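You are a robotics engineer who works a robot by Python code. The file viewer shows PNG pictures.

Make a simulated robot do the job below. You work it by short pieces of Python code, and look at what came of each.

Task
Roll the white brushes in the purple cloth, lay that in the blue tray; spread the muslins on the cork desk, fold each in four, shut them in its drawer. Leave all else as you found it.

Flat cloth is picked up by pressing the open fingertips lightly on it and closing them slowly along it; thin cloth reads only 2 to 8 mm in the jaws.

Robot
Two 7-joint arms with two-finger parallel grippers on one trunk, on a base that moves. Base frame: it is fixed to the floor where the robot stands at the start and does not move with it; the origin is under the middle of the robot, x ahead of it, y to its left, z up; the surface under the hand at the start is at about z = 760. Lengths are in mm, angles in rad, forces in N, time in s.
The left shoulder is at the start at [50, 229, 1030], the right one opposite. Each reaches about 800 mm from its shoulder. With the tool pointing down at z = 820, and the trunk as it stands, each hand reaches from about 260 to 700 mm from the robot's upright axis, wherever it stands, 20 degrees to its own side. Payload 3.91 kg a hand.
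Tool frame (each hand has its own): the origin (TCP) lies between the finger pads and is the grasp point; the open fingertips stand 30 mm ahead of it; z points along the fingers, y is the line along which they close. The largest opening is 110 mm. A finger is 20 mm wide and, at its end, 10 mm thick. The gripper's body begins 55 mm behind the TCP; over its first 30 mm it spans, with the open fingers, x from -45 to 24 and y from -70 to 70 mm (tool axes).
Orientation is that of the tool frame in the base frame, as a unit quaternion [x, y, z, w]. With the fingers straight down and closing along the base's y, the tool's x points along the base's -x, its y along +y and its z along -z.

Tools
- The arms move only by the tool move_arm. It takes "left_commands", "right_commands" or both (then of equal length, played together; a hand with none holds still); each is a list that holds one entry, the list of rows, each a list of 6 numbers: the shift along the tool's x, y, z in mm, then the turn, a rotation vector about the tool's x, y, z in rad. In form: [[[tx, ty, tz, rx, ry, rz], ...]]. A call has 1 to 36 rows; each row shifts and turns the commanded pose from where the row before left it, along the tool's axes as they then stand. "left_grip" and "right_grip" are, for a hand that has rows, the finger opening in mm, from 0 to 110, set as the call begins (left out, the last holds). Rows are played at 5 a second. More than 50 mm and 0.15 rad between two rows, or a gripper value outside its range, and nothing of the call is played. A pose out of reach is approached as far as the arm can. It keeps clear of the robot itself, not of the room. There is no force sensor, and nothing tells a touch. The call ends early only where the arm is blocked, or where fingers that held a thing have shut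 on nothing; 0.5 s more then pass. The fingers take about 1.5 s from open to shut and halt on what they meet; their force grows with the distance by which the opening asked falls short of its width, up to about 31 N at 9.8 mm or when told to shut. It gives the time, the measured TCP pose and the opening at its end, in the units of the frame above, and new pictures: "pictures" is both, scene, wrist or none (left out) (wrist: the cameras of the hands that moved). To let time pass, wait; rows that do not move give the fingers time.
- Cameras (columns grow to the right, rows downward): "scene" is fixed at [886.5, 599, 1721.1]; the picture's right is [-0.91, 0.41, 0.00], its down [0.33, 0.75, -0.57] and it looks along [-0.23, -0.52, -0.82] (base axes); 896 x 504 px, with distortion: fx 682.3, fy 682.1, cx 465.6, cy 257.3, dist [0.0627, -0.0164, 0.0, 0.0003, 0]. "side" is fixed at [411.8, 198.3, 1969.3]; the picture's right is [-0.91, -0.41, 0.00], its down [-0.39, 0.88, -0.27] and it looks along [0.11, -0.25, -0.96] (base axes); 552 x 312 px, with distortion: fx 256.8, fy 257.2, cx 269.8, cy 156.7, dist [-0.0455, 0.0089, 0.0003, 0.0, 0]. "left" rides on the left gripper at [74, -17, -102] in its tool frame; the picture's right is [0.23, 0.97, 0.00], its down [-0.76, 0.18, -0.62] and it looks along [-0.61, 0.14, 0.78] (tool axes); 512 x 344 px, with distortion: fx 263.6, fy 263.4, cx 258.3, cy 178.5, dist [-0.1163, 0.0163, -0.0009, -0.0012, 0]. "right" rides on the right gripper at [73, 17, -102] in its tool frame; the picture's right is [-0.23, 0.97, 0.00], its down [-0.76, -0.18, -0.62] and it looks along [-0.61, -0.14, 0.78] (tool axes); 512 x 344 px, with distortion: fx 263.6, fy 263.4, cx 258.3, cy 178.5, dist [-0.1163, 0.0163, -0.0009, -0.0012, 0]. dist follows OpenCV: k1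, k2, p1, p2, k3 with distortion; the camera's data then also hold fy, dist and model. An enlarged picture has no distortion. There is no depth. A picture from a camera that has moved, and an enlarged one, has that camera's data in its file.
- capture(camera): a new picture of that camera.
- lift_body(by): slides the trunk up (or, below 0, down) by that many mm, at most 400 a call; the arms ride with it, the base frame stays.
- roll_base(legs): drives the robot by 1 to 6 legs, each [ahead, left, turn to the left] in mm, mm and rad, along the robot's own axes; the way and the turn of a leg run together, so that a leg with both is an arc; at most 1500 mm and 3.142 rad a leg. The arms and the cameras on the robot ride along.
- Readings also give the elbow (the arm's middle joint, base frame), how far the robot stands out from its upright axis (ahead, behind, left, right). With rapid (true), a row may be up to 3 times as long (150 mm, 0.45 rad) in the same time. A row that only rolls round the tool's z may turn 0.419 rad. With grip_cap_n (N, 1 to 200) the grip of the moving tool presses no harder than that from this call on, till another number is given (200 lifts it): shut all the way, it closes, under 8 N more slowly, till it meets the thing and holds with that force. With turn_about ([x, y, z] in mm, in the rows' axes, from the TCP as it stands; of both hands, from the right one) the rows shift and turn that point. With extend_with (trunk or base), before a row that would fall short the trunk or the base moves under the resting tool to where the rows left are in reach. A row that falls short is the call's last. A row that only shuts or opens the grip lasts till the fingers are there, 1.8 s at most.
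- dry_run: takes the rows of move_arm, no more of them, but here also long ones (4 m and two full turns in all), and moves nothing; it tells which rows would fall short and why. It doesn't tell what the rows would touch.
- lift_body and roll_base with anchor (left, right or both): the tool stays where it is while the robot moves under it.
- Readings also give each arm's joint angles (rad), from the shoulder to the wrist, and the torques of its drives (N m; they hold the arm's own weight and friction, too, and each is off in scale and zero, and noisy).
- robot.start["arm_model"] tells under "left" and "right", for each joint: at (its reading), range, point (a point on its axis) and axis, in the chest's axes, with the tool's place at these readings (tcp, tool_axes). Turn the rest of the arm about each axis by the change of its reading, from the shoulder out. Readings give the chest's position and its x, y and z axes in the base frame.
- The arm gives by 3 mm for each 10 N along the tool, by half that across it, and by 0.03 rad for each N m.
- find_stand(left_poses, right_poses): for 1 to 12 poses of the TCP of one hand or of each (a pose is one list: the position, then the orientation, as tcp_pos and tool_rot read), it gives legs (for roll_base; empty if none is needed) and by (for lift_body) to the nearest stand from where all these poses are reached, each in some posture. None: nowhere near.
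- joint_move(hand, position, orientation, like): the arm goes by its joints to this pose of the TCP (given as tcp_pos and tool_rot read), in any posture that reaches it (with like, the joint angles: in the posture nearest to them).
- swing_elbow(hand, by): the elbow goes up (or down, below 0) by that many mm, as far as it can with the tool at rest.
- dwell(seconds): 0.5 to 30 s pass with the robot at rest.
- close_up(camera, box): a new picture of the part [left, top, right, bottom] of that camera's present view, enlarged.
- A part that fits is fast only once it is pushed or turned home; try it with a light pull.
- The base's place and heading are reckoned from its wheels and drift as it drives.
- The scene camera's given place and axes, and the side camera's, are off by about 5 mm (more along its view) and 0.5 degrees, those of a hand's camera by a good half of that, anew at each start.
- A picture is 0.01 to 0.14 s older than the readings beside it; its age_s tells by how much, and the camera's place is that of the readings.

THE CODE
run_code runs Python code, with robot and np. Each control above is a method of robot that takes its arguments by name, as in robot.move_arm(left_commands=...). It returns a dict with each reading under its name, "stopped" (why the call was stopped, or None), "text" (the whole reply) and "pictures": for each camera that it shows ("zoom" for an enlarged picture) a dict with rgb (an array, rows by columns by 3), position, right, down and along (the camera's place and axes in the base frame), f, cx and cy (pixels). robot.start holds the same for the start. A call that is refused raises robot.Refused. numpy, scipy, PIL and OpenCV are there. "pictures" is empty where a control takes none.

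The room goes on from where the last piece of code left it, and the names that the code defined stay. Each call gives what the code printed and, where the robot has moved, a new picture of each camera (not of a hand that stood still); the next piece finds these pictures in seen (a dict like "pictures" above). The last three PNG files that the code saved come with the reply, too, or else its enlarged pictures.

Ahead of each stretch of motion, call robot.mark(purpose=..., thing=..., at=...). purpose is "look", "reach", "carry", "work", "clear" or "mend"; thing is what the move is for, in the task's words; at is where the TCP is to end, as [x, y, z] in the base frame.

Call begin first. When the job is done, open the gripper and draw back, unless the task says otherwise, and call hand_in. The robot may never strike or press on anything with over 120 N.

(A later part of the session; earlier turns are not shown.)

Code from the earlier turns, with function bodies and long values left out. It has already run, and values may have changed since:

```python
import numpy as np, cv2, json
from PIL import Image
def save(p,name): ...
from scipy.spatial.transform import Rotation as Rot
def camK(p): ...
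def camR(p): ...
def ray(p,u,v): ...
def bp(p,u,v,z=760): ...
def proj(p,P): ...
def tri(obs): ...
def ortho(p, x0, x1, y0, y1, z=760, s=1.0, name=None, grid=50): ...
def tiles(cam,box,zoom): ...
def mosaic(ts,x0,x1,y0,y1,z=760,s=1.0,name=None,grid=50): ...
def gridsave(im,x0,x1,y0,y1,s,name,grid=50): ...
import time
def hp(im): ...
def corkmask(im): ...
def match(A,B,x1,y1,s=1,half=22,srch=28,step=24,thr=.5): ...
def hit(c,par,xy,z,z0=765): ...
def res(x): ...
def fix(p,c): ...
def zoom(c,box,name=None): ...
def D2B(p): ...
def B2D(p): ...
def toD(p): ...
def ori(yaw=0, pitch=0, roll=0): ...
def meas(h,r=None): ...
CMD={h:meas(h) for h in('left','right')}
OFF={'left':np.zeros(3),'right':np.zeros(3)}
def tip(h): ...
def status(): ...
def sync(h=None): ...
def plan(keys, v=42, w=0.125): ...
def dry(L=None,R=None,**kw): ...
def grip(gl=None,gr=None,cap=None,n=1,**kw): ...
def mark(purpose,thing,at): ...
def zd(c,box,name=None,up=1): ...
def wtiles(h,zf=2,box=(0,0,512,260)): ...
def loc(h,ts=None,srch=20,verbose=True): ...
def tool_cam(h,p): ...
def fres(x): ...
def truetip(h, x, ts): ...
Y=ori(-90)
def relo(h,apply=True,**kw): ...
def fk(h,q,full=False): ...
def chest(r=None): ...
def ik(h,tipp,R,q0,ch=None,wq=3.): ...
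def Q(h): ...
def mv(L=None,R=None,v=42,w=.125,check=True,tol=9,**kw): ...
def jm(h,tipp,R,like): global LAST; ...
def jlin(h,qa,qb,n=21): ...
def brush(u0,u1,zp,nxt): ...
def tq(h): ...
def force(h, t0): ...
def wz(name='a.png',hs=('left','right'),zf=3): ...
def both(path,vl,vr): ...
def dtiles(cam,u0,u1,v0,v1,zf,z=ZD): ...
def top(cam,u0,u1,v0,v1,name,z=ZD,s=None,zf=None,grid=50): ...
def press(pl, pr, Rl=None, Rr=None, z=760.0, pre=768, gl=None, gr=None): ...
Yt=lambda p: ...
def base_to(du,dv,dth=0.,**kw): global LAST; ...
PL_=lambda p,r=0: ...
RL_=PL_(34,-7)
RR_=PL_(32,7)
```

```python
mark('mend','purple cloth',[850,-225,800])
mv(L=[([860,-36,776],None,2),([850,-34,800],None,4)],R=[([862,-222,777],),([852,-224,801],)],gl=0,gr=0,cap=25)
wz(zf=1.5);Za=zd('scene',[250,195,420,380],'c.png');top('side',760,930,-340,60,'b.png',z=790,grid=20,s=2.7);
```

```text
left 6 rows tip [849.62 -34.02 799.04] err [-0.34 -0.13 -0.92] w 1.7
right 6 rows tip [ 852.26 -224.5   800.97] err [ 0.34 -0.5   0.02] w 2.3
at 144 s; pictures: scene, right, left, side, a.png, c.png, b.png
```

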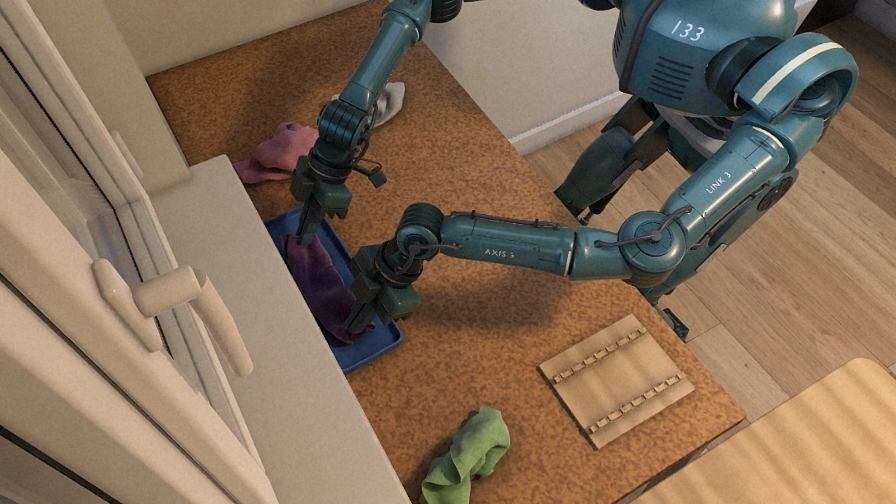

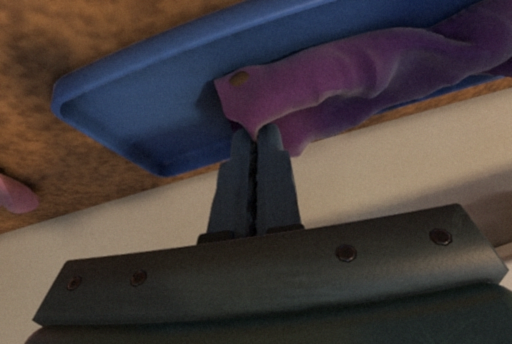

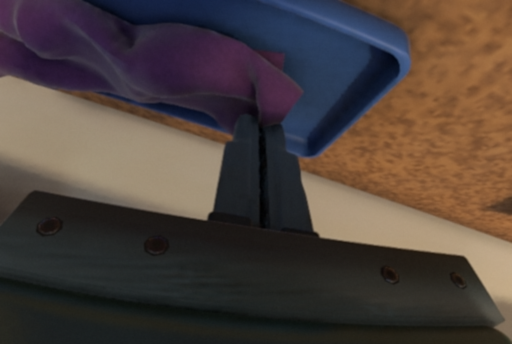

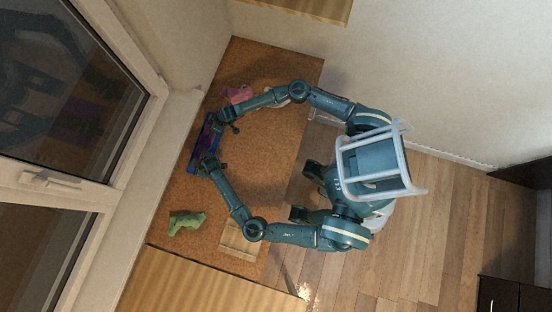

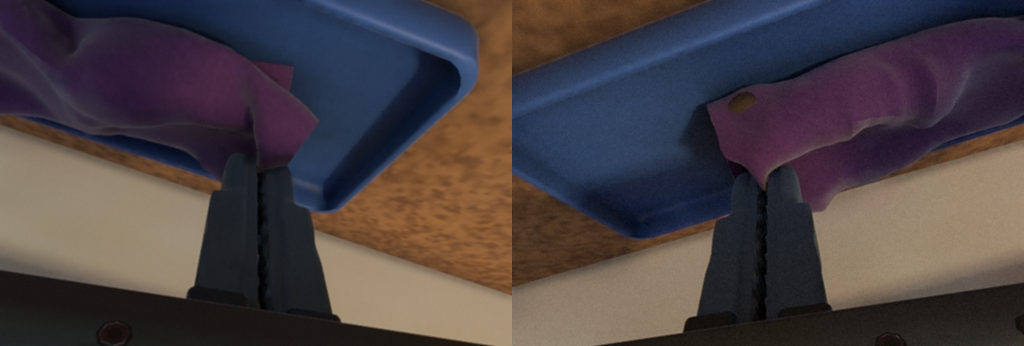

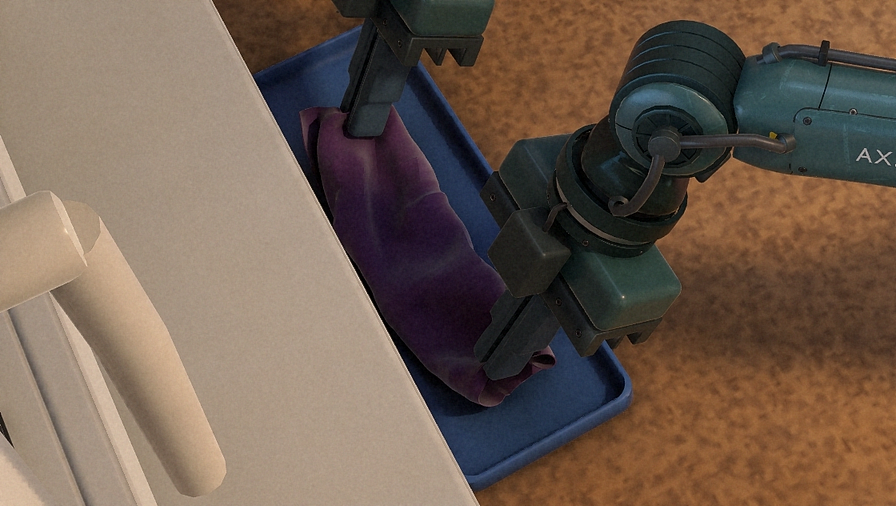

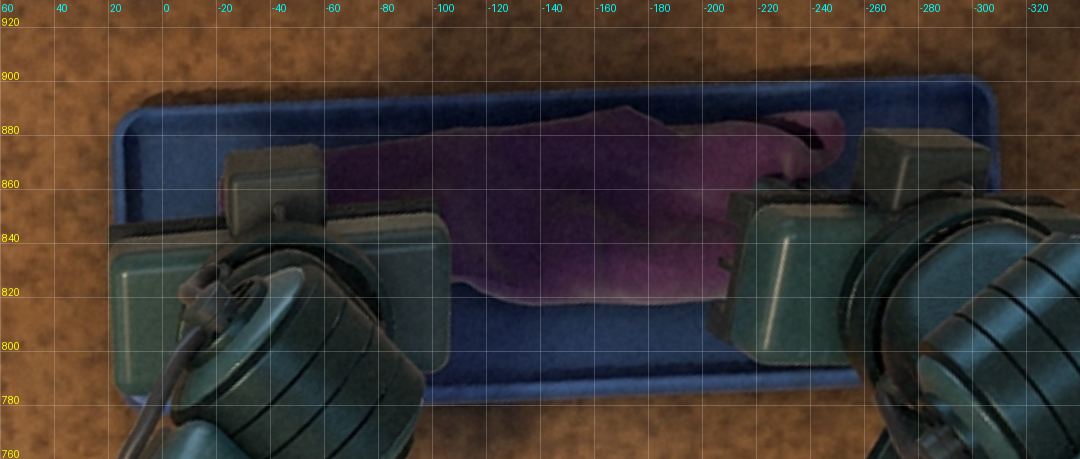

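```python
mark('mend','purple cloth',[780,-232,872])
mv(L=[([835,-38,840],PL_(32,-9),3),([778,-42,870],PL_(26,-10),4)],R=[([838,-230,841],PL_(30,9)),([783,-236,871],PL_(25,10))])
wz(zf=1.3);Za=zd('scene',[270,170,450,370],'c.png');Zb=zd('side',[175,115,255,190],'b.png',2)
```

```text
left 7 rows tip [777.78 -41.85 869.05] err [-0.08  0.19 -0.89] w 1.7
right 7 rows tip [ 783.43 -236.52  871.38] err [ 0.46 -0.53  0.39] w 2.3
at 148 s; pictures: scene, right, left, side, a.png, c.png, b.png
```

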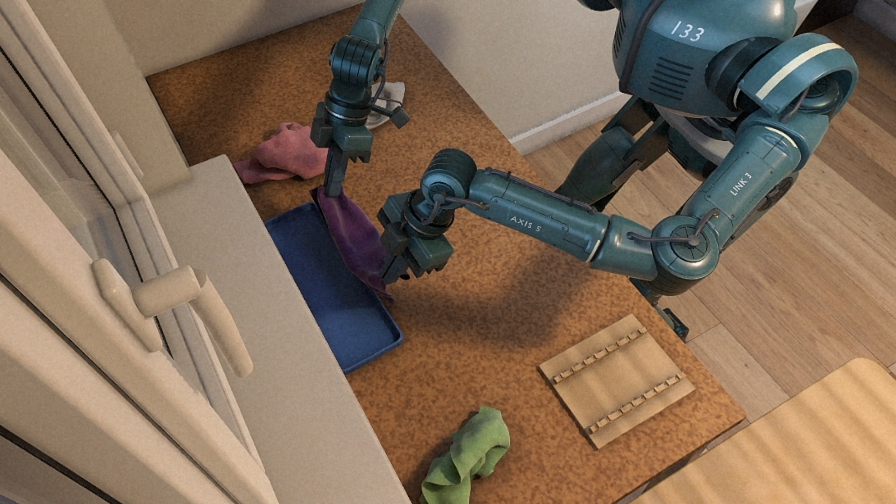

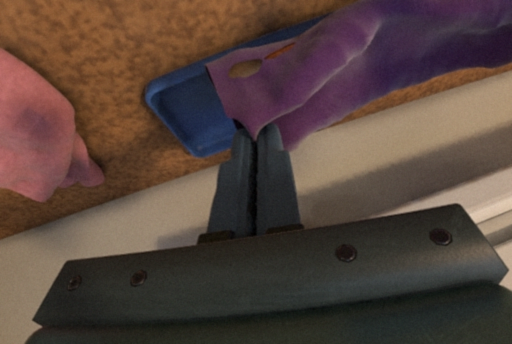

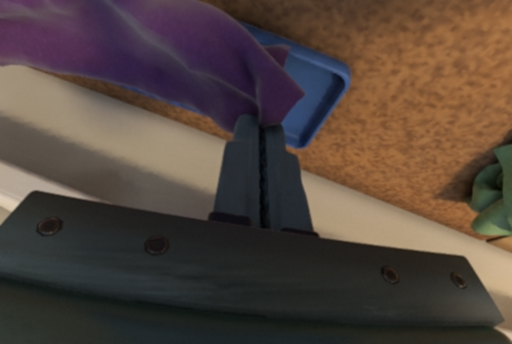

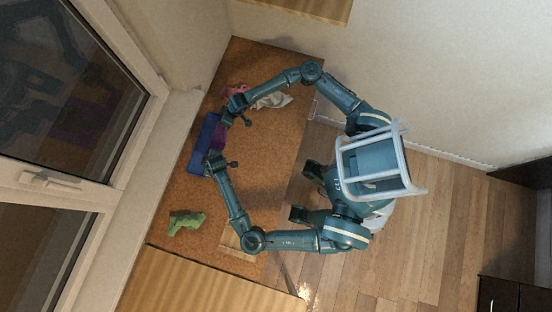

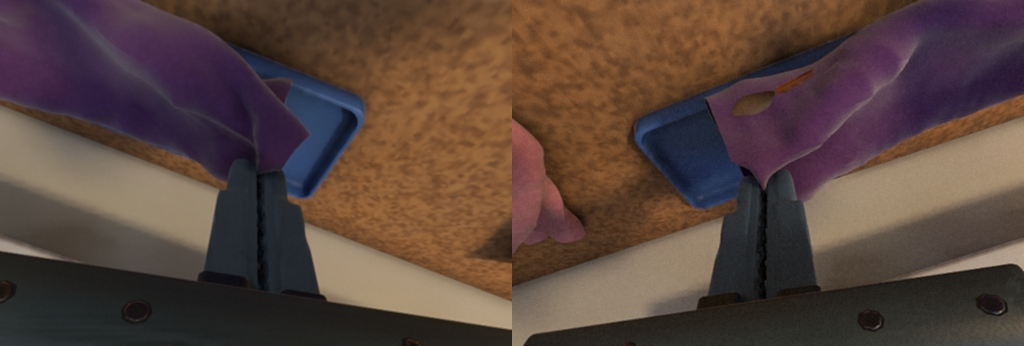

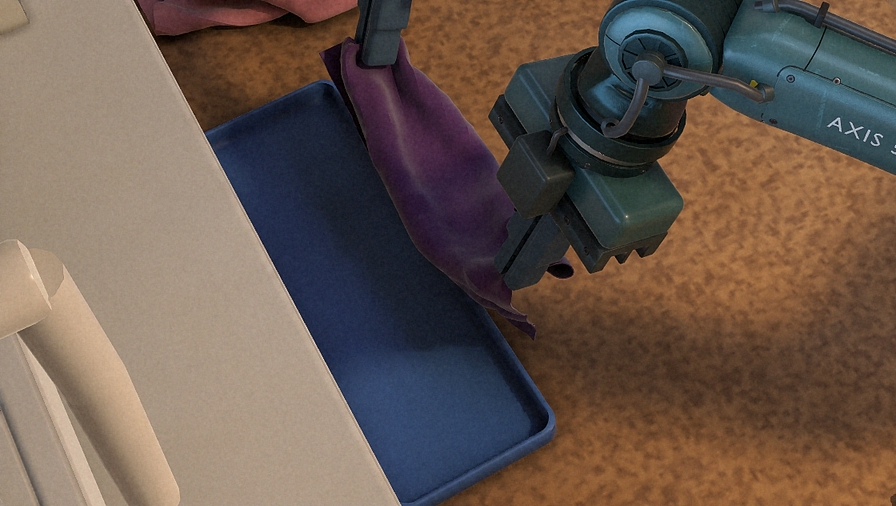

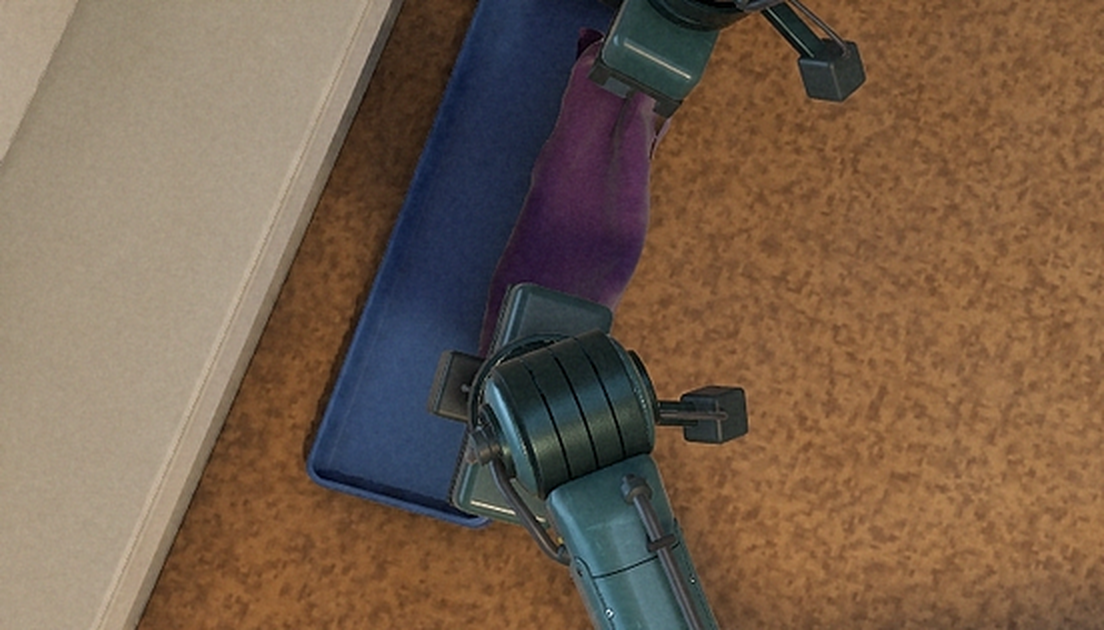

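```python
print('right corner',tri([(Za,319,54),(Zb,581/2,29/2)]))
x,d,ts=loc('left');PLc=toD(robot.capture(camera='left')['pictures']['left'])
def corr(p,x):
    q=dict(p);R=Rot.from_rotvec(x[3:]);q['position']=p['position']+x[:3]
    for k in('right','down','along'):q[k]=R.apply(p[k])
    return q
print('left corner',tri([(Za,535,338),(corr(PLc,x),289,46)]))
Image.fromarray(np.hstack([robot.close_up(camera='left',box=[170,0,340,114])['pictures']['zoom']['rgb'],robot.close_up(camera='right',box=[190,10,360,124])['pictures']['zoom']['rgb']])).save('a.png')
```

```text
right corner (array([ 808.35, -257.17,  871.41]), [array([0.6, 0.2]), array([-0.1, -0.3])])
left n 316 cam shift [10.26  7.4  -0.14] rot mrad [12.27  9.44 18.87] med 0.08 tip shift [ 9.28 10.83 -1.22]
left corner (array([770.94, -43.3 , 794.86]), [array([-0.8, -0.6]), array([ 0.9, -0.3])])
at 148 s; pictures: a.png
```

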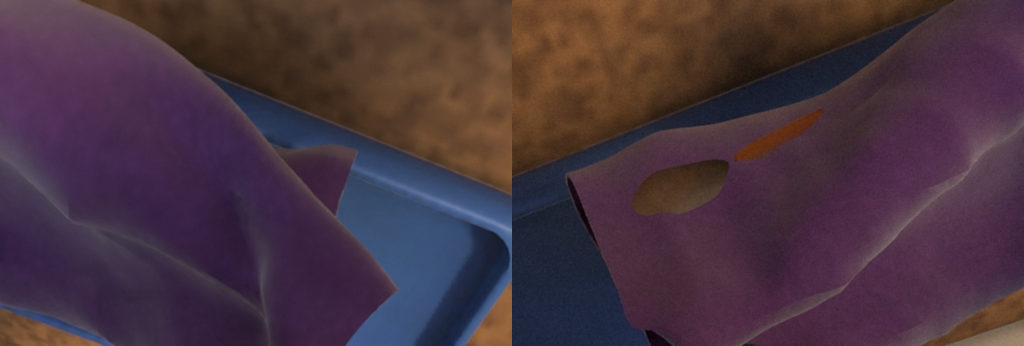

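```python
def bright(p,name,up=1,g=.6):
    im=(255*(p['rgb']/255.)**g).astype(np.uint8);I=Image.fromarray(im);I.resize((I.width*up,I.height*up),Image.LANCZOS).save(name)
Z1=zd('scene',[285,175,405,260]);bright(Z1,'a.png')
Z2=zd('scene',[315,235,435,320]);bright(Z2,'b.png')
Z3=zd('side',[195,105,245,150]);bright(Z3,'c.png',2)
```

```text
at 148 s; pictures: a.png, b.png, c.png
```

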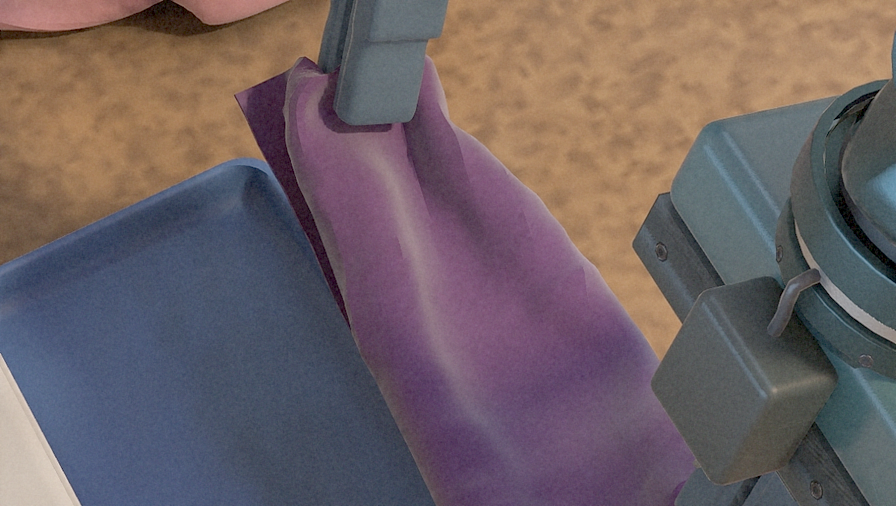

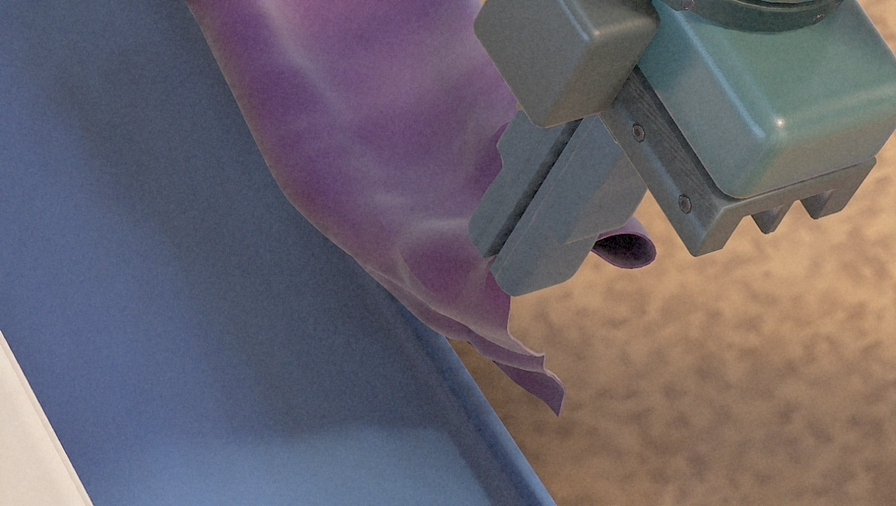

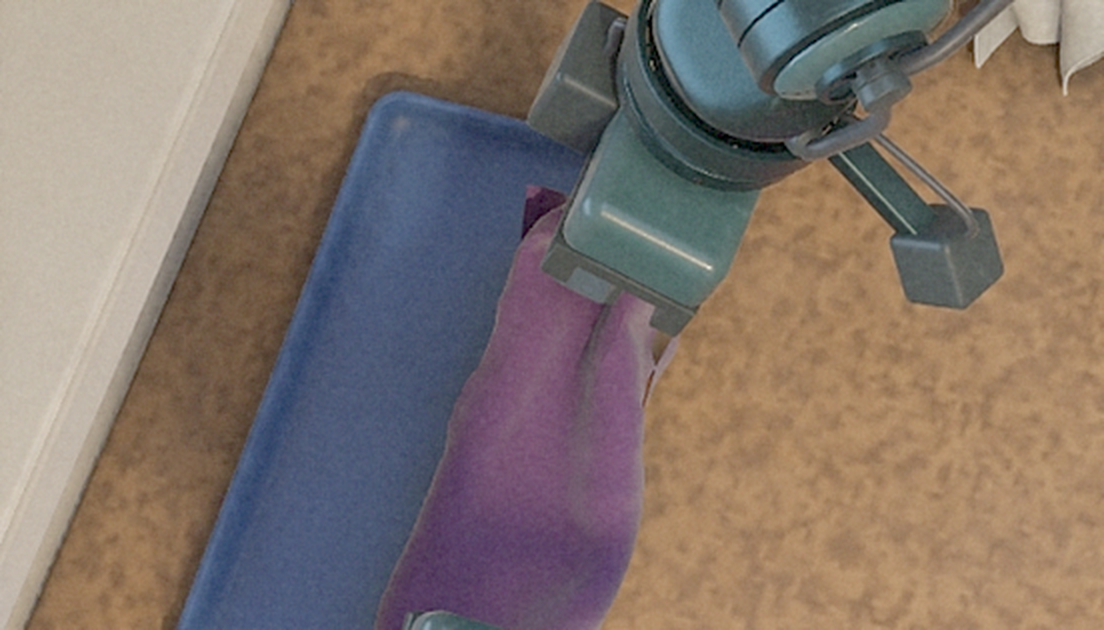

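```python
mark('mend','purple cloth',[866,-238,778])
path=[(765,843,24,3),(800,840,26,3),(832,820,30,3),(855,796,33,3),(862,778,34,3)]
mv(L=[([u,-46,z],PL_(p+1,-9),n) for u,z,p,n in path],R=[([u+6,-239,z+1],PL_(p,9),n) for u,z,p,n in path])
wz(zf=1.3);Za=zd('scene',[250,195,420,380]);bright(Za,'c.png');top('side',760,930,-340,60,'b.png',z=780,grid=20,s=2.7);
```

```text
left 15 rows tip [861.89 -46.31 777.69] err [-0.12 -0.35 -0.31] w 1.7
right 15 rows tip [ 868.72 -239.22  778.78] err [ 0.76 -0.27 -0.2 ] w 2.3
at 151 s; pictures: scene, right, left, side, a.png, c.png, b.png
```

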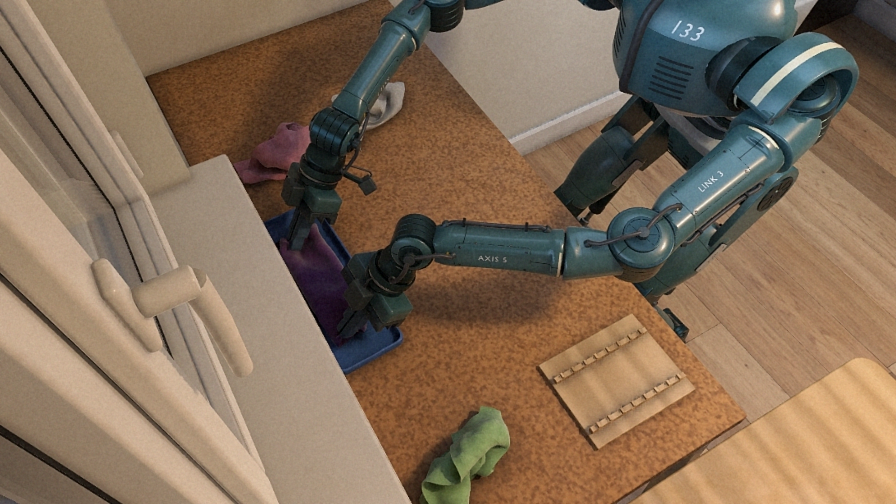

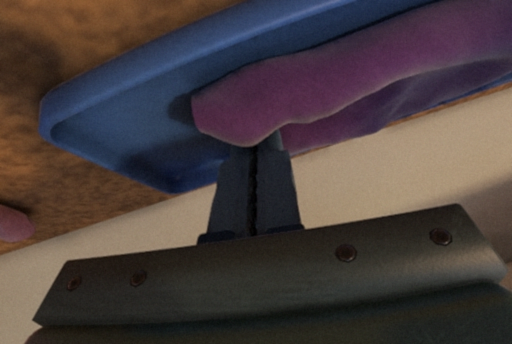

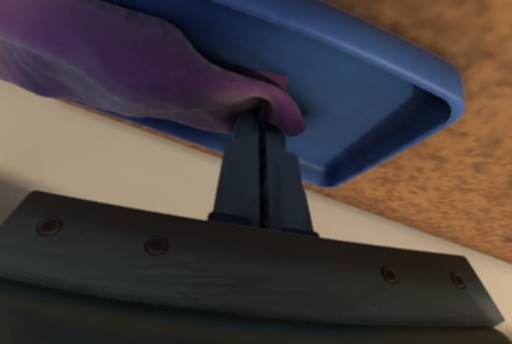

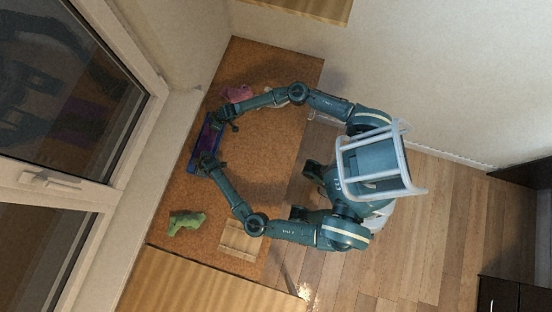

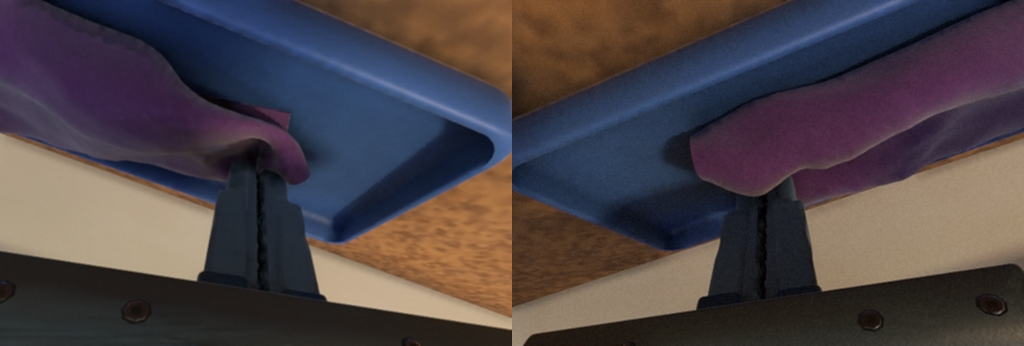

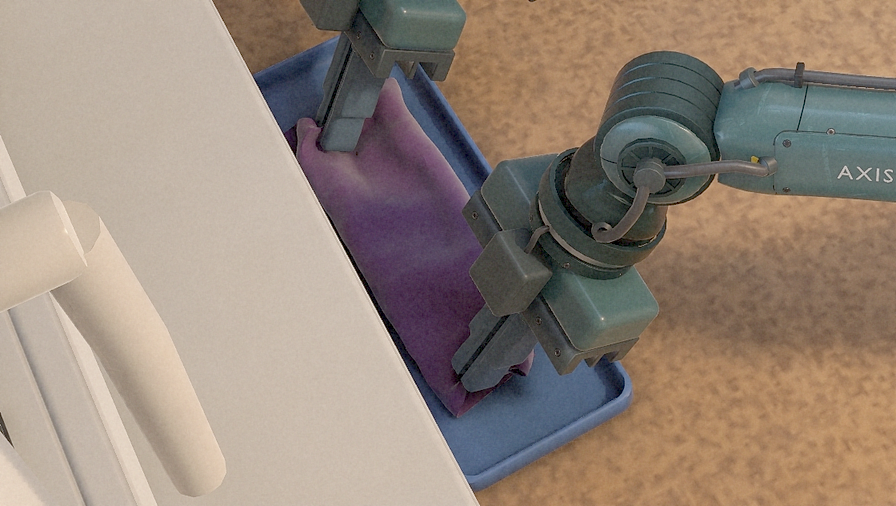

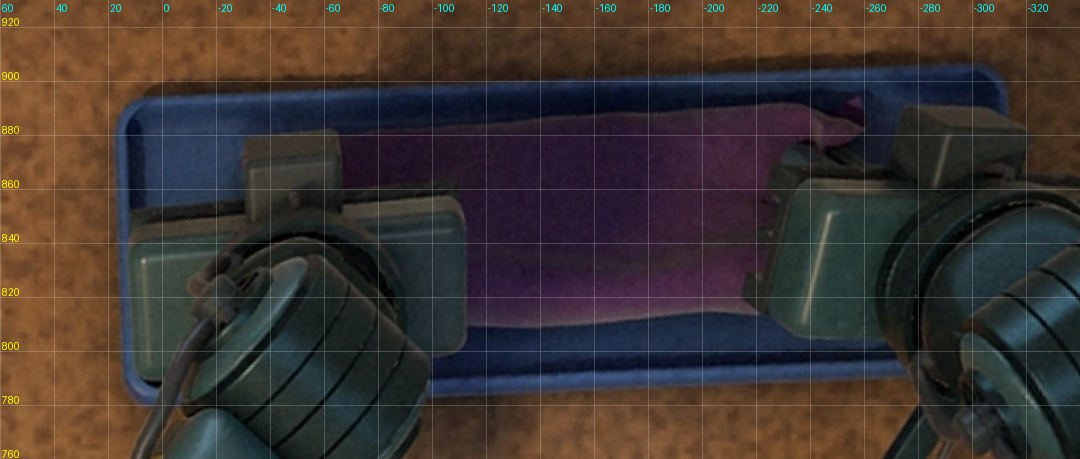

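```python
T_START=time.time()
mark('mend','purple cloth',[655,-236,772])
path=[(850,815,33,3),(820,868,28,3),(725,868,14,3),(690,835,8,2),(650,822,4,2),(622,815,2,2),(636,792,0,2),(655,770,0,2)]
mv(L=[([u,-45,z],ori(0,p+1,-9),n) for u,z,p,n in path],R=[([u+(5 if u>800 else 0),-236,z+1],ori(0,p,9),n) for u,z,p,n in path])
mark('clear','purple cloth',[690,-236,830])
mv(L=[([655,-45,773],None,3),([660,-40,800],None,2),([700,-40,835],ori(-90),1)],R=[([655,-236,774],),([660,-240,800],),([700,-245,835],ori(-90))],gl=26,gr=26)
xl,tl=relo('left');xr,tr=relo('right')
top('scene',540,780,-300,20,'a.png',z=770,grid=20);top('side',540,780,-300,20,'b.png',z=770,grid=20);
```

```text
left 19 rows tip [654.77 -45.4  769.55] err [-0.22 -0.33 -0.46] w 1.7
right 19 rows tip [ 655.01 -235.57  771.14] err [0.05 0.45 0.14] w 2.3
left 18 rows tip [699.97 -39.54 834.47] err [ 0.19  0.57 -0.53] w 25.7
right 18 rows tip [ 700.58 -244.68  835.27] err [0.53 0.28 0.27] w 26.1
left n 74 cam shift [ 1.55  0.17 -2.31] rot mrad [ 7.59  3.86 14.16] med 0.07 tip shift [ 2.06  1.42 -2.93]
left true tip [697.36 -43.21 835.06] off [-0.29  6.53  1.36] was [ 2.32 10.19  0.77] rot [ 7.87  2.44 11.85]
right n 550 cam shift [-4.    3.46 -0.49] rot mrad [-2.28  3.9   4.47] med 0.09 tip shift [-4.19  3.08 -0.26]
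right true tip [ 696.71 -247.9   833.72] off [-4.05  1.08  1.12] was [-0.18  4.3   2.67] rot [-2.79  4.05  4.62]
at 164 s; pictures: scene, right, left, side, a.png, b.png
```

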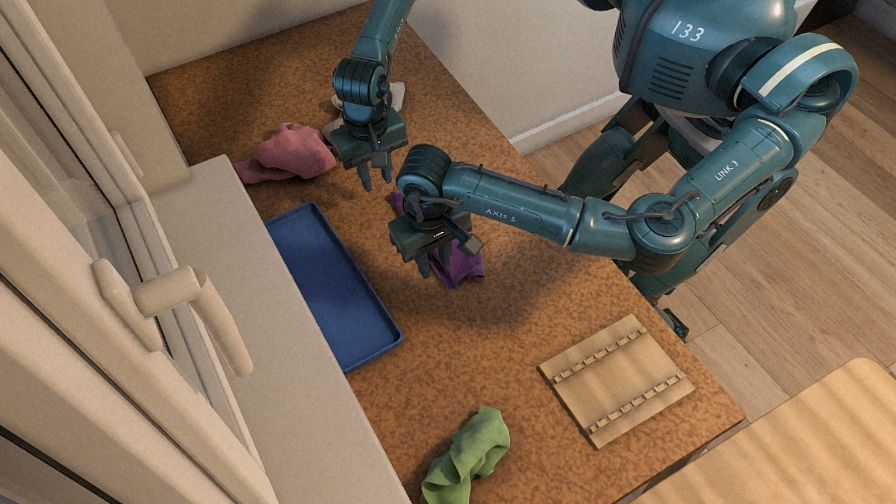

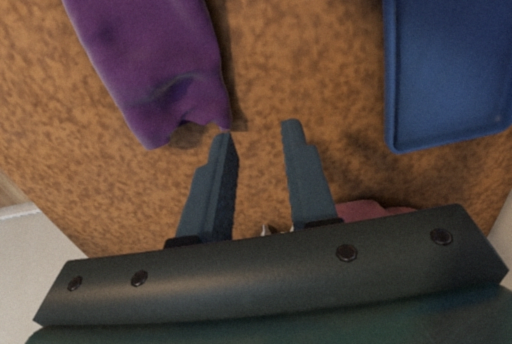

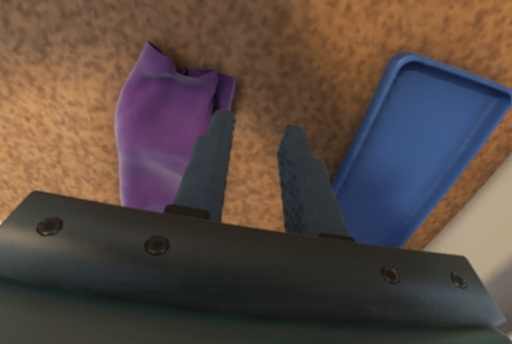

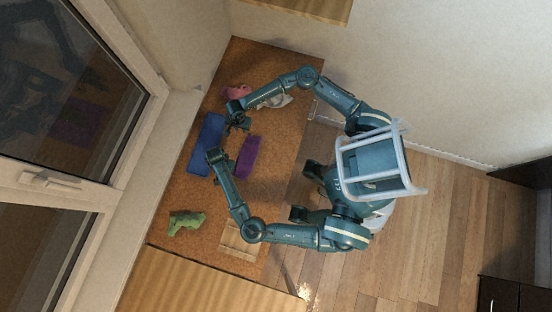

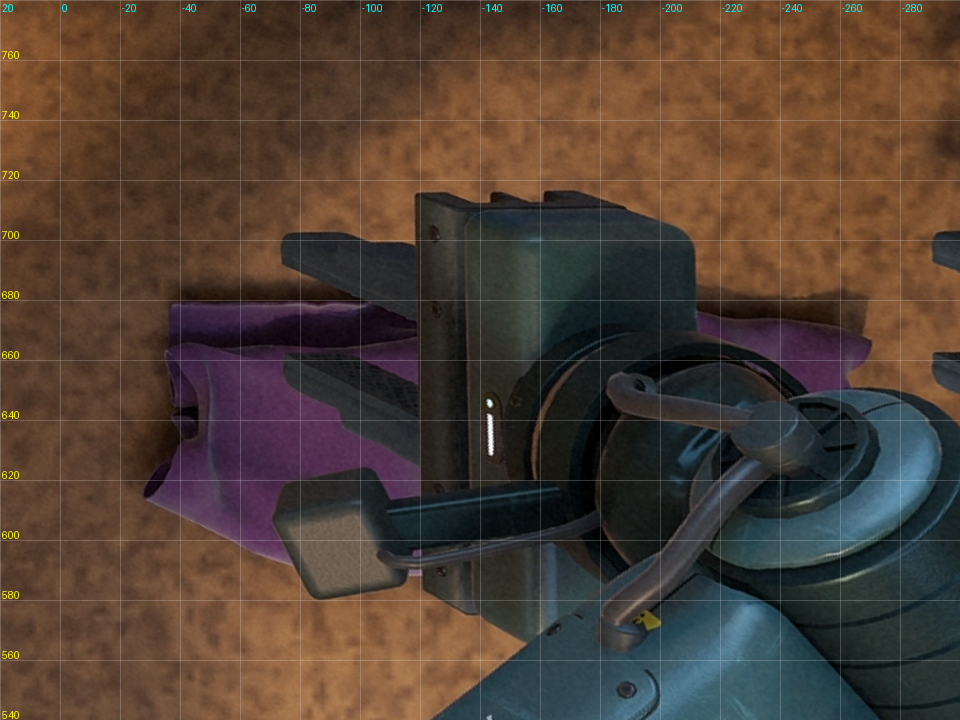

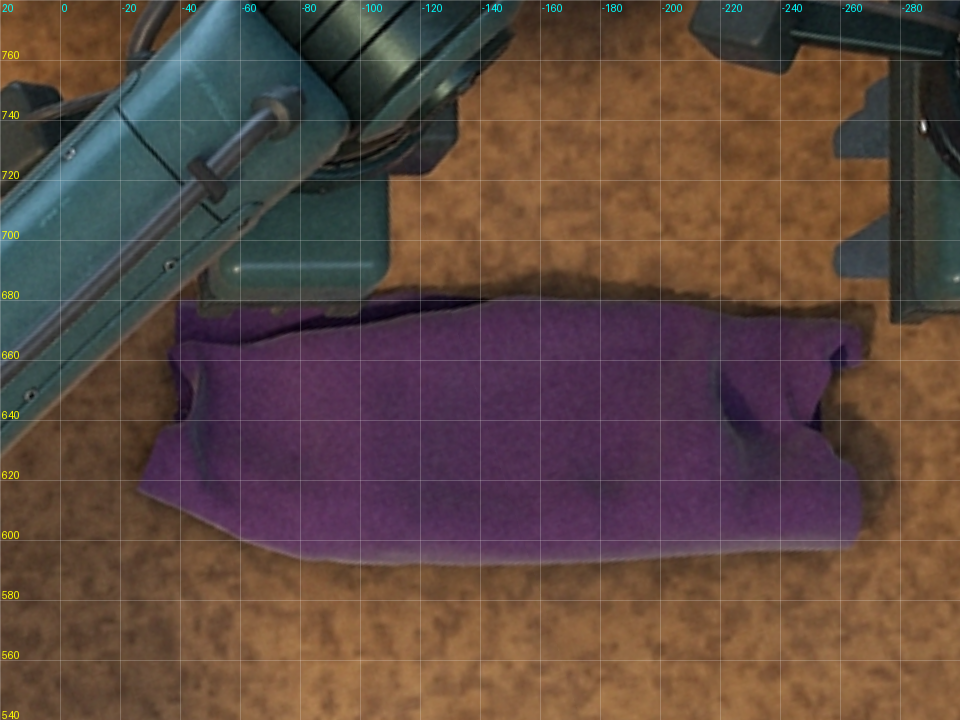

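```python
def wb(h,box,g=.65):
    return (255*(robot.close_up(camera=h,box=box)['pictures']['zoom']['rgb']/255.)**g).astype(np.uint8)
Image.fromarray(np.hstack([wb('left',[125,30,255,117]),wb('right',[130,70,260,157])])).save('a.png')
bright(zd('scene',[370,175,500,300]),'b.png')
```

```text
at 164 s; pictures: a.png, b.png
```

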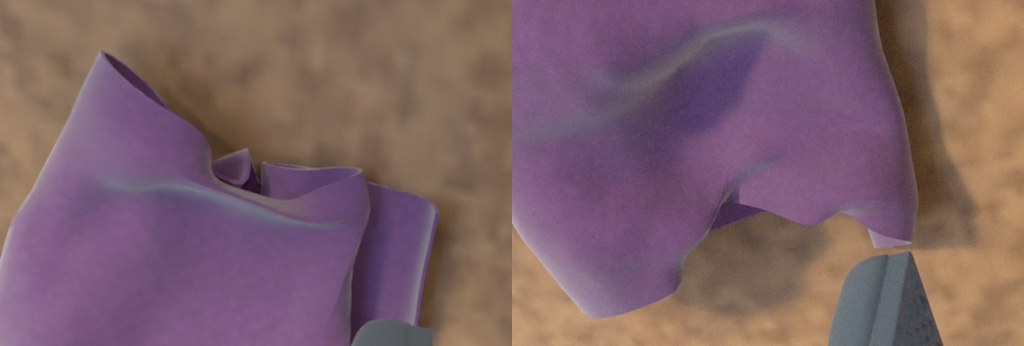

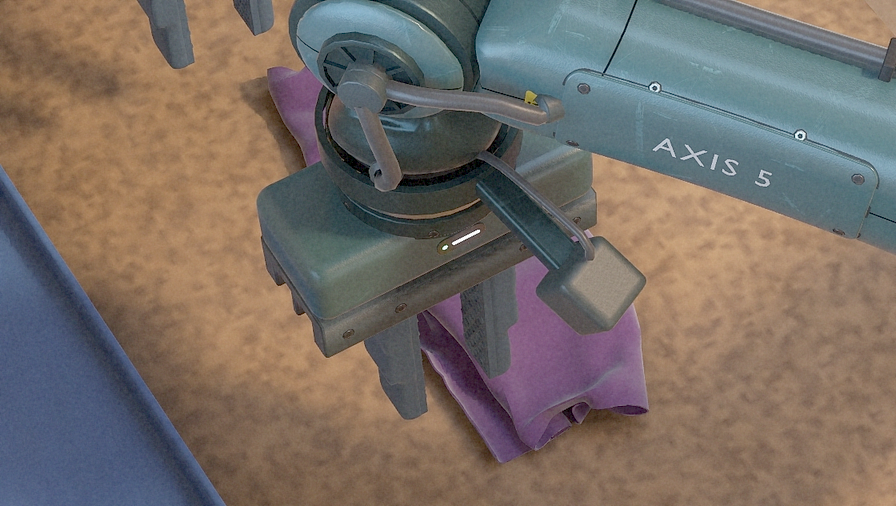

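```python
mark('mend','purple cloth',[671,-236,764])
RLp=ori(-90,-8);RRp=ori(-90,-4)
mv(L=[([677,-62,795],RLp,2)],R=[([671,-236,797],RRp)],gl=25,gr=27)
press([677,-62],[671,-236],RLp,RRp,z=762,pre=772)
wz('b.png',zf=2.2)
mv(L=[([672,-62,CMD['left'][0][2]+OFF['left'][2]-29.7],None,2)],R=[([667,-236,CMD['right'][0][2]+OFF['right'][2]-30],)],gl=13,gr=15,cap=12)
mv(L=[([669,-62,762],None,3)],R=[([663,-236,762.5],)],gl=0,gr=0)
wz(zf=2.2)
```

```text
left 2 rows tip [677.36 -62.07 795.07] err [ 0.46 -0.01  0.05] w 25.7
right 2 rows tip [ 671.5  -235.33  796.99] err [ 0.44  0.55 -0.01] w 26.1
{'left': (762, np.float64(2.8)), 'right': (762, np.float64(1.0))}
{'left': (762, np.float64(2.8)), 'right': (760.5, np.float64(1.5))}
left 2 rows tip [671.91 -61.29 763.04] err [-0.19  0.73  1.04] w 10.9
right 2 rows tip [ 666.95 -234.91  762.5 ] err [0.07 1.05 2.06] w 13.2
left 3 rows tip [669.41 -61.21 762.54] err [0.3  0.82 0.55] w 1.7
right 3 rows tip [ 663.74 -235.67  764.18] err [0.56 0.34 1.69] w 2.0
at 170 s; pictures: scene, right, left, side, b.png, a.png
```

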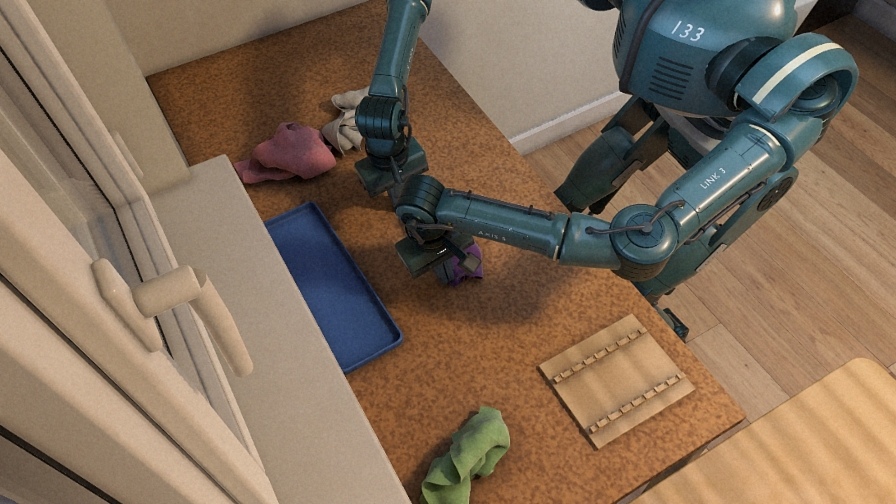

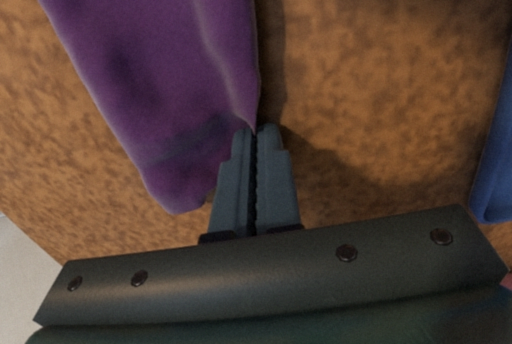

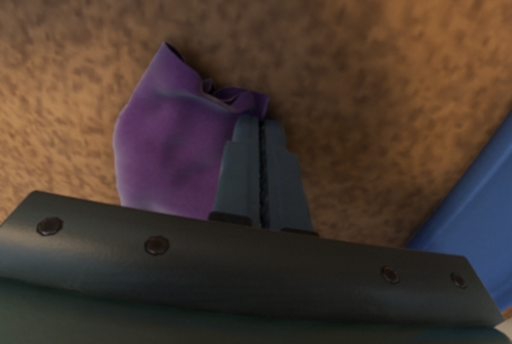

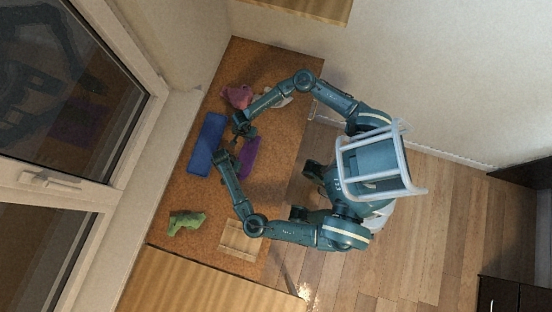

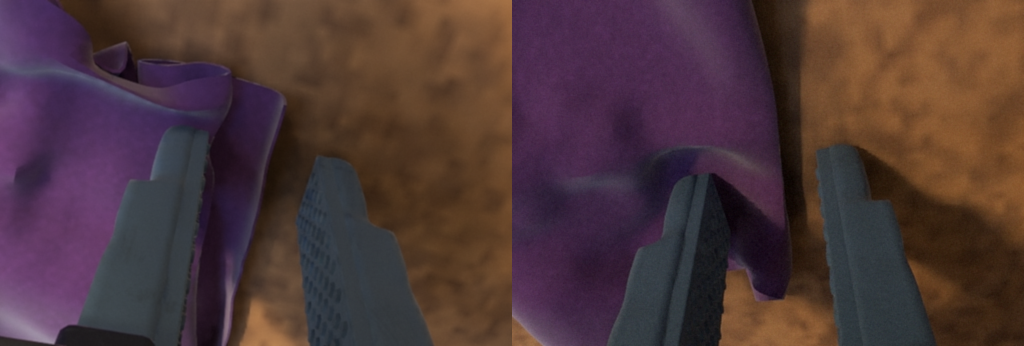

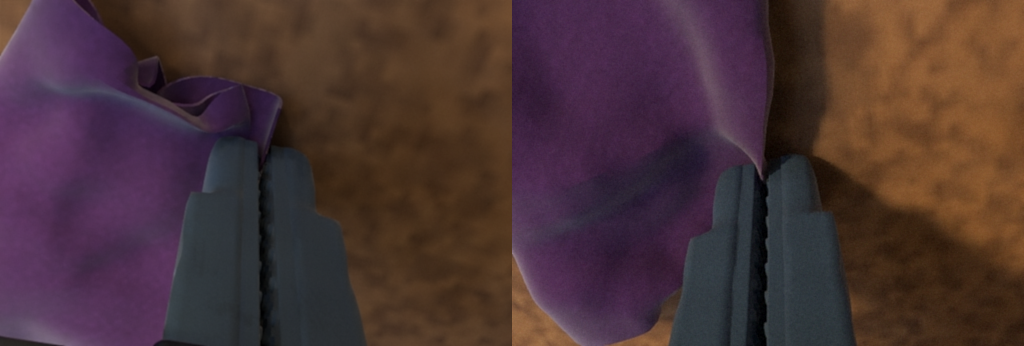

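```python
mark('mend','purple cloth',[650,-236,820])
mv(L=[([680,-62,785],Y,2),([660,-62,830],None,3)],R=[([668,-236,783],Y),([645,-236,818],)])
wz(zf=1.3);bright(zd('scene',[370,160,520,300]),'b.png');bright(zd('side',[215,120,285,190]),'c.png',2)
```

```text
left 5 rows tip [660.01 -61.27 830.06] err [0.18 0.72 0.06] w 1.7
right 5 rows tip [ 645.23 -235.31  818.32] err [0.36 0.64 0.32] w 2.0
at 171 s; pictures: scene, right, left, side, a.png, b.png, c.png
```

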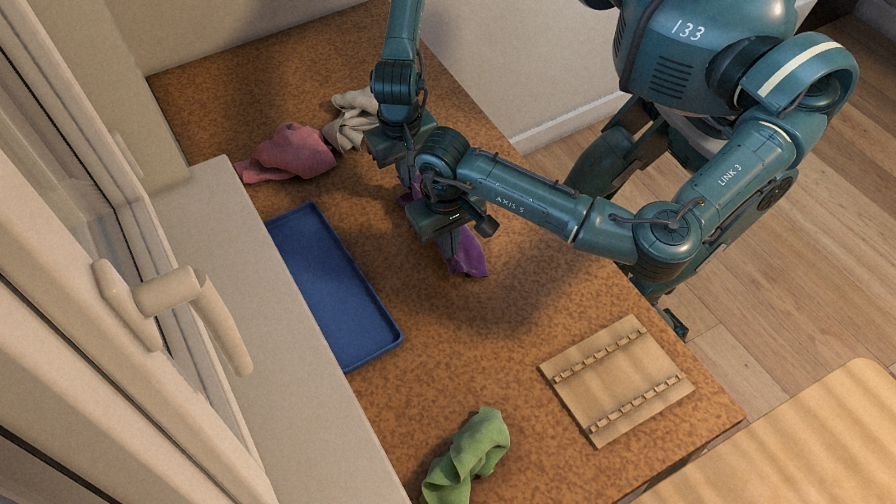

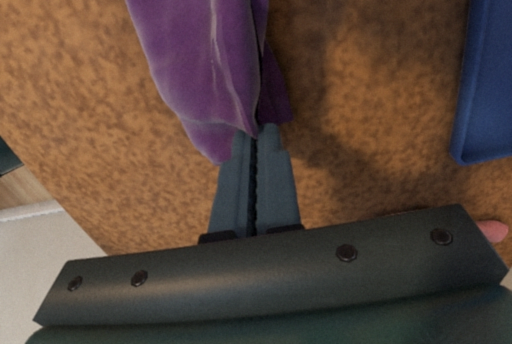

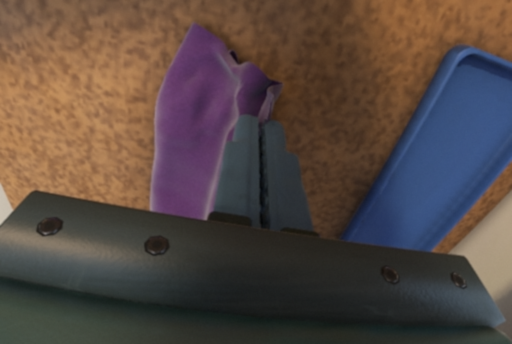

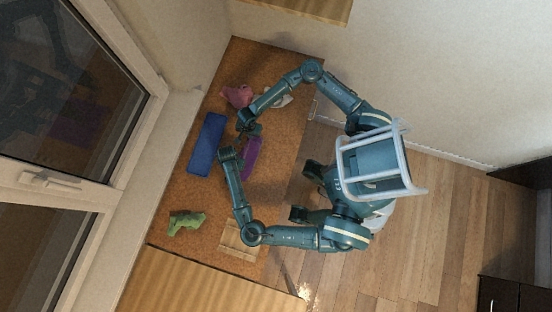

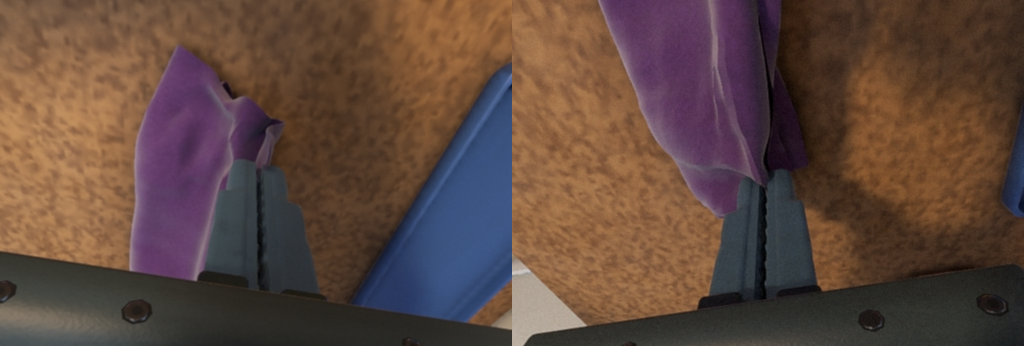

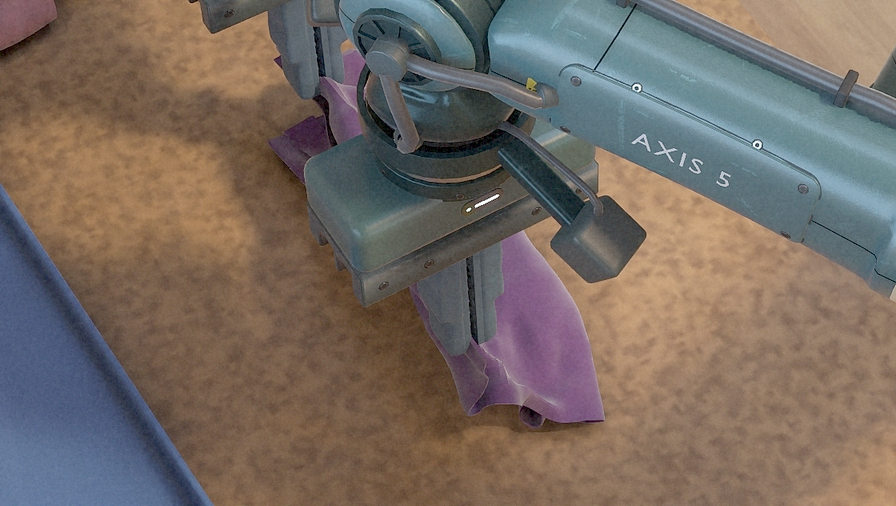

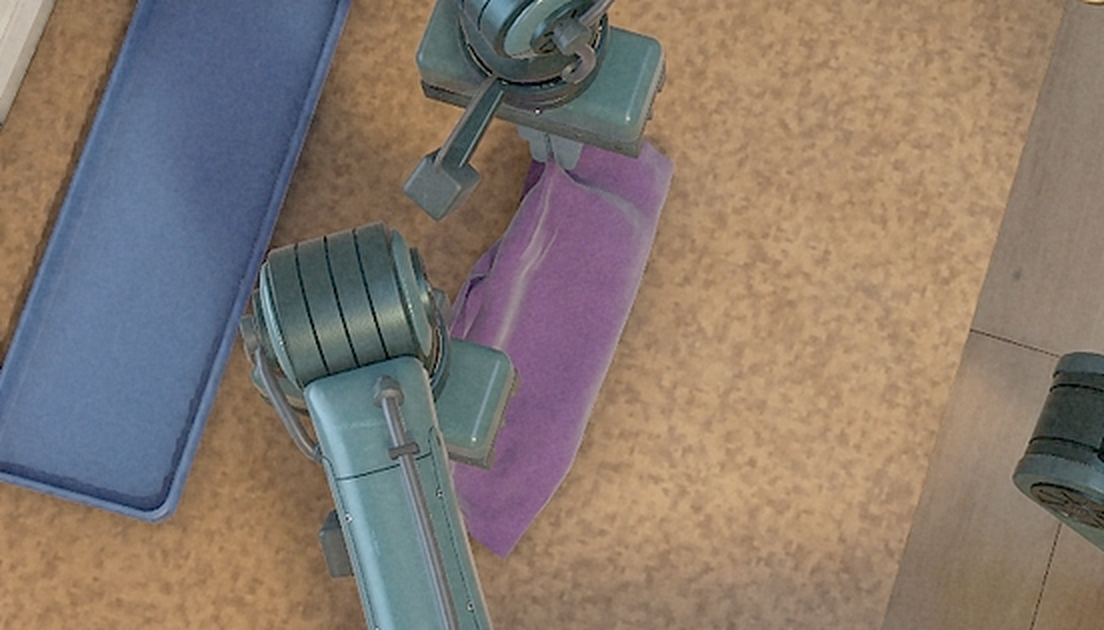

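```python
mark('mend','purple cloth',[512,-236,770])
mv(L=[([600,-62,878],Y,3),([530,-62,860],ori(-90,5),2),([482,-62,812],ori(-90,8),2),([466,-62,772],ori(-90,10),3)],
   R=[([598,-236,842],Y),([552,-236,830],ori(-90,5)),([522,-236,805],ori(-90,8)),([512,-236,778],ori(-90,10))])
wz(zf=1.3);top('scene',420,740,-320,20,'b.png',z=770,grid=20);top('side',420,740,-320,20,'c.png',z=770,grid=20);
```

```text
left 10 rows tip [465.43 -62.25 772.29] err [-0.4  -0.27  0.32] w 1.7
right 10 rows tip [ 512.15 -235.05  777.98] err [ 0.1   0.82 -0.03] w 2.0
at 175 s; pictures: scene, right, left, side, a.png, b.png, c.png
```

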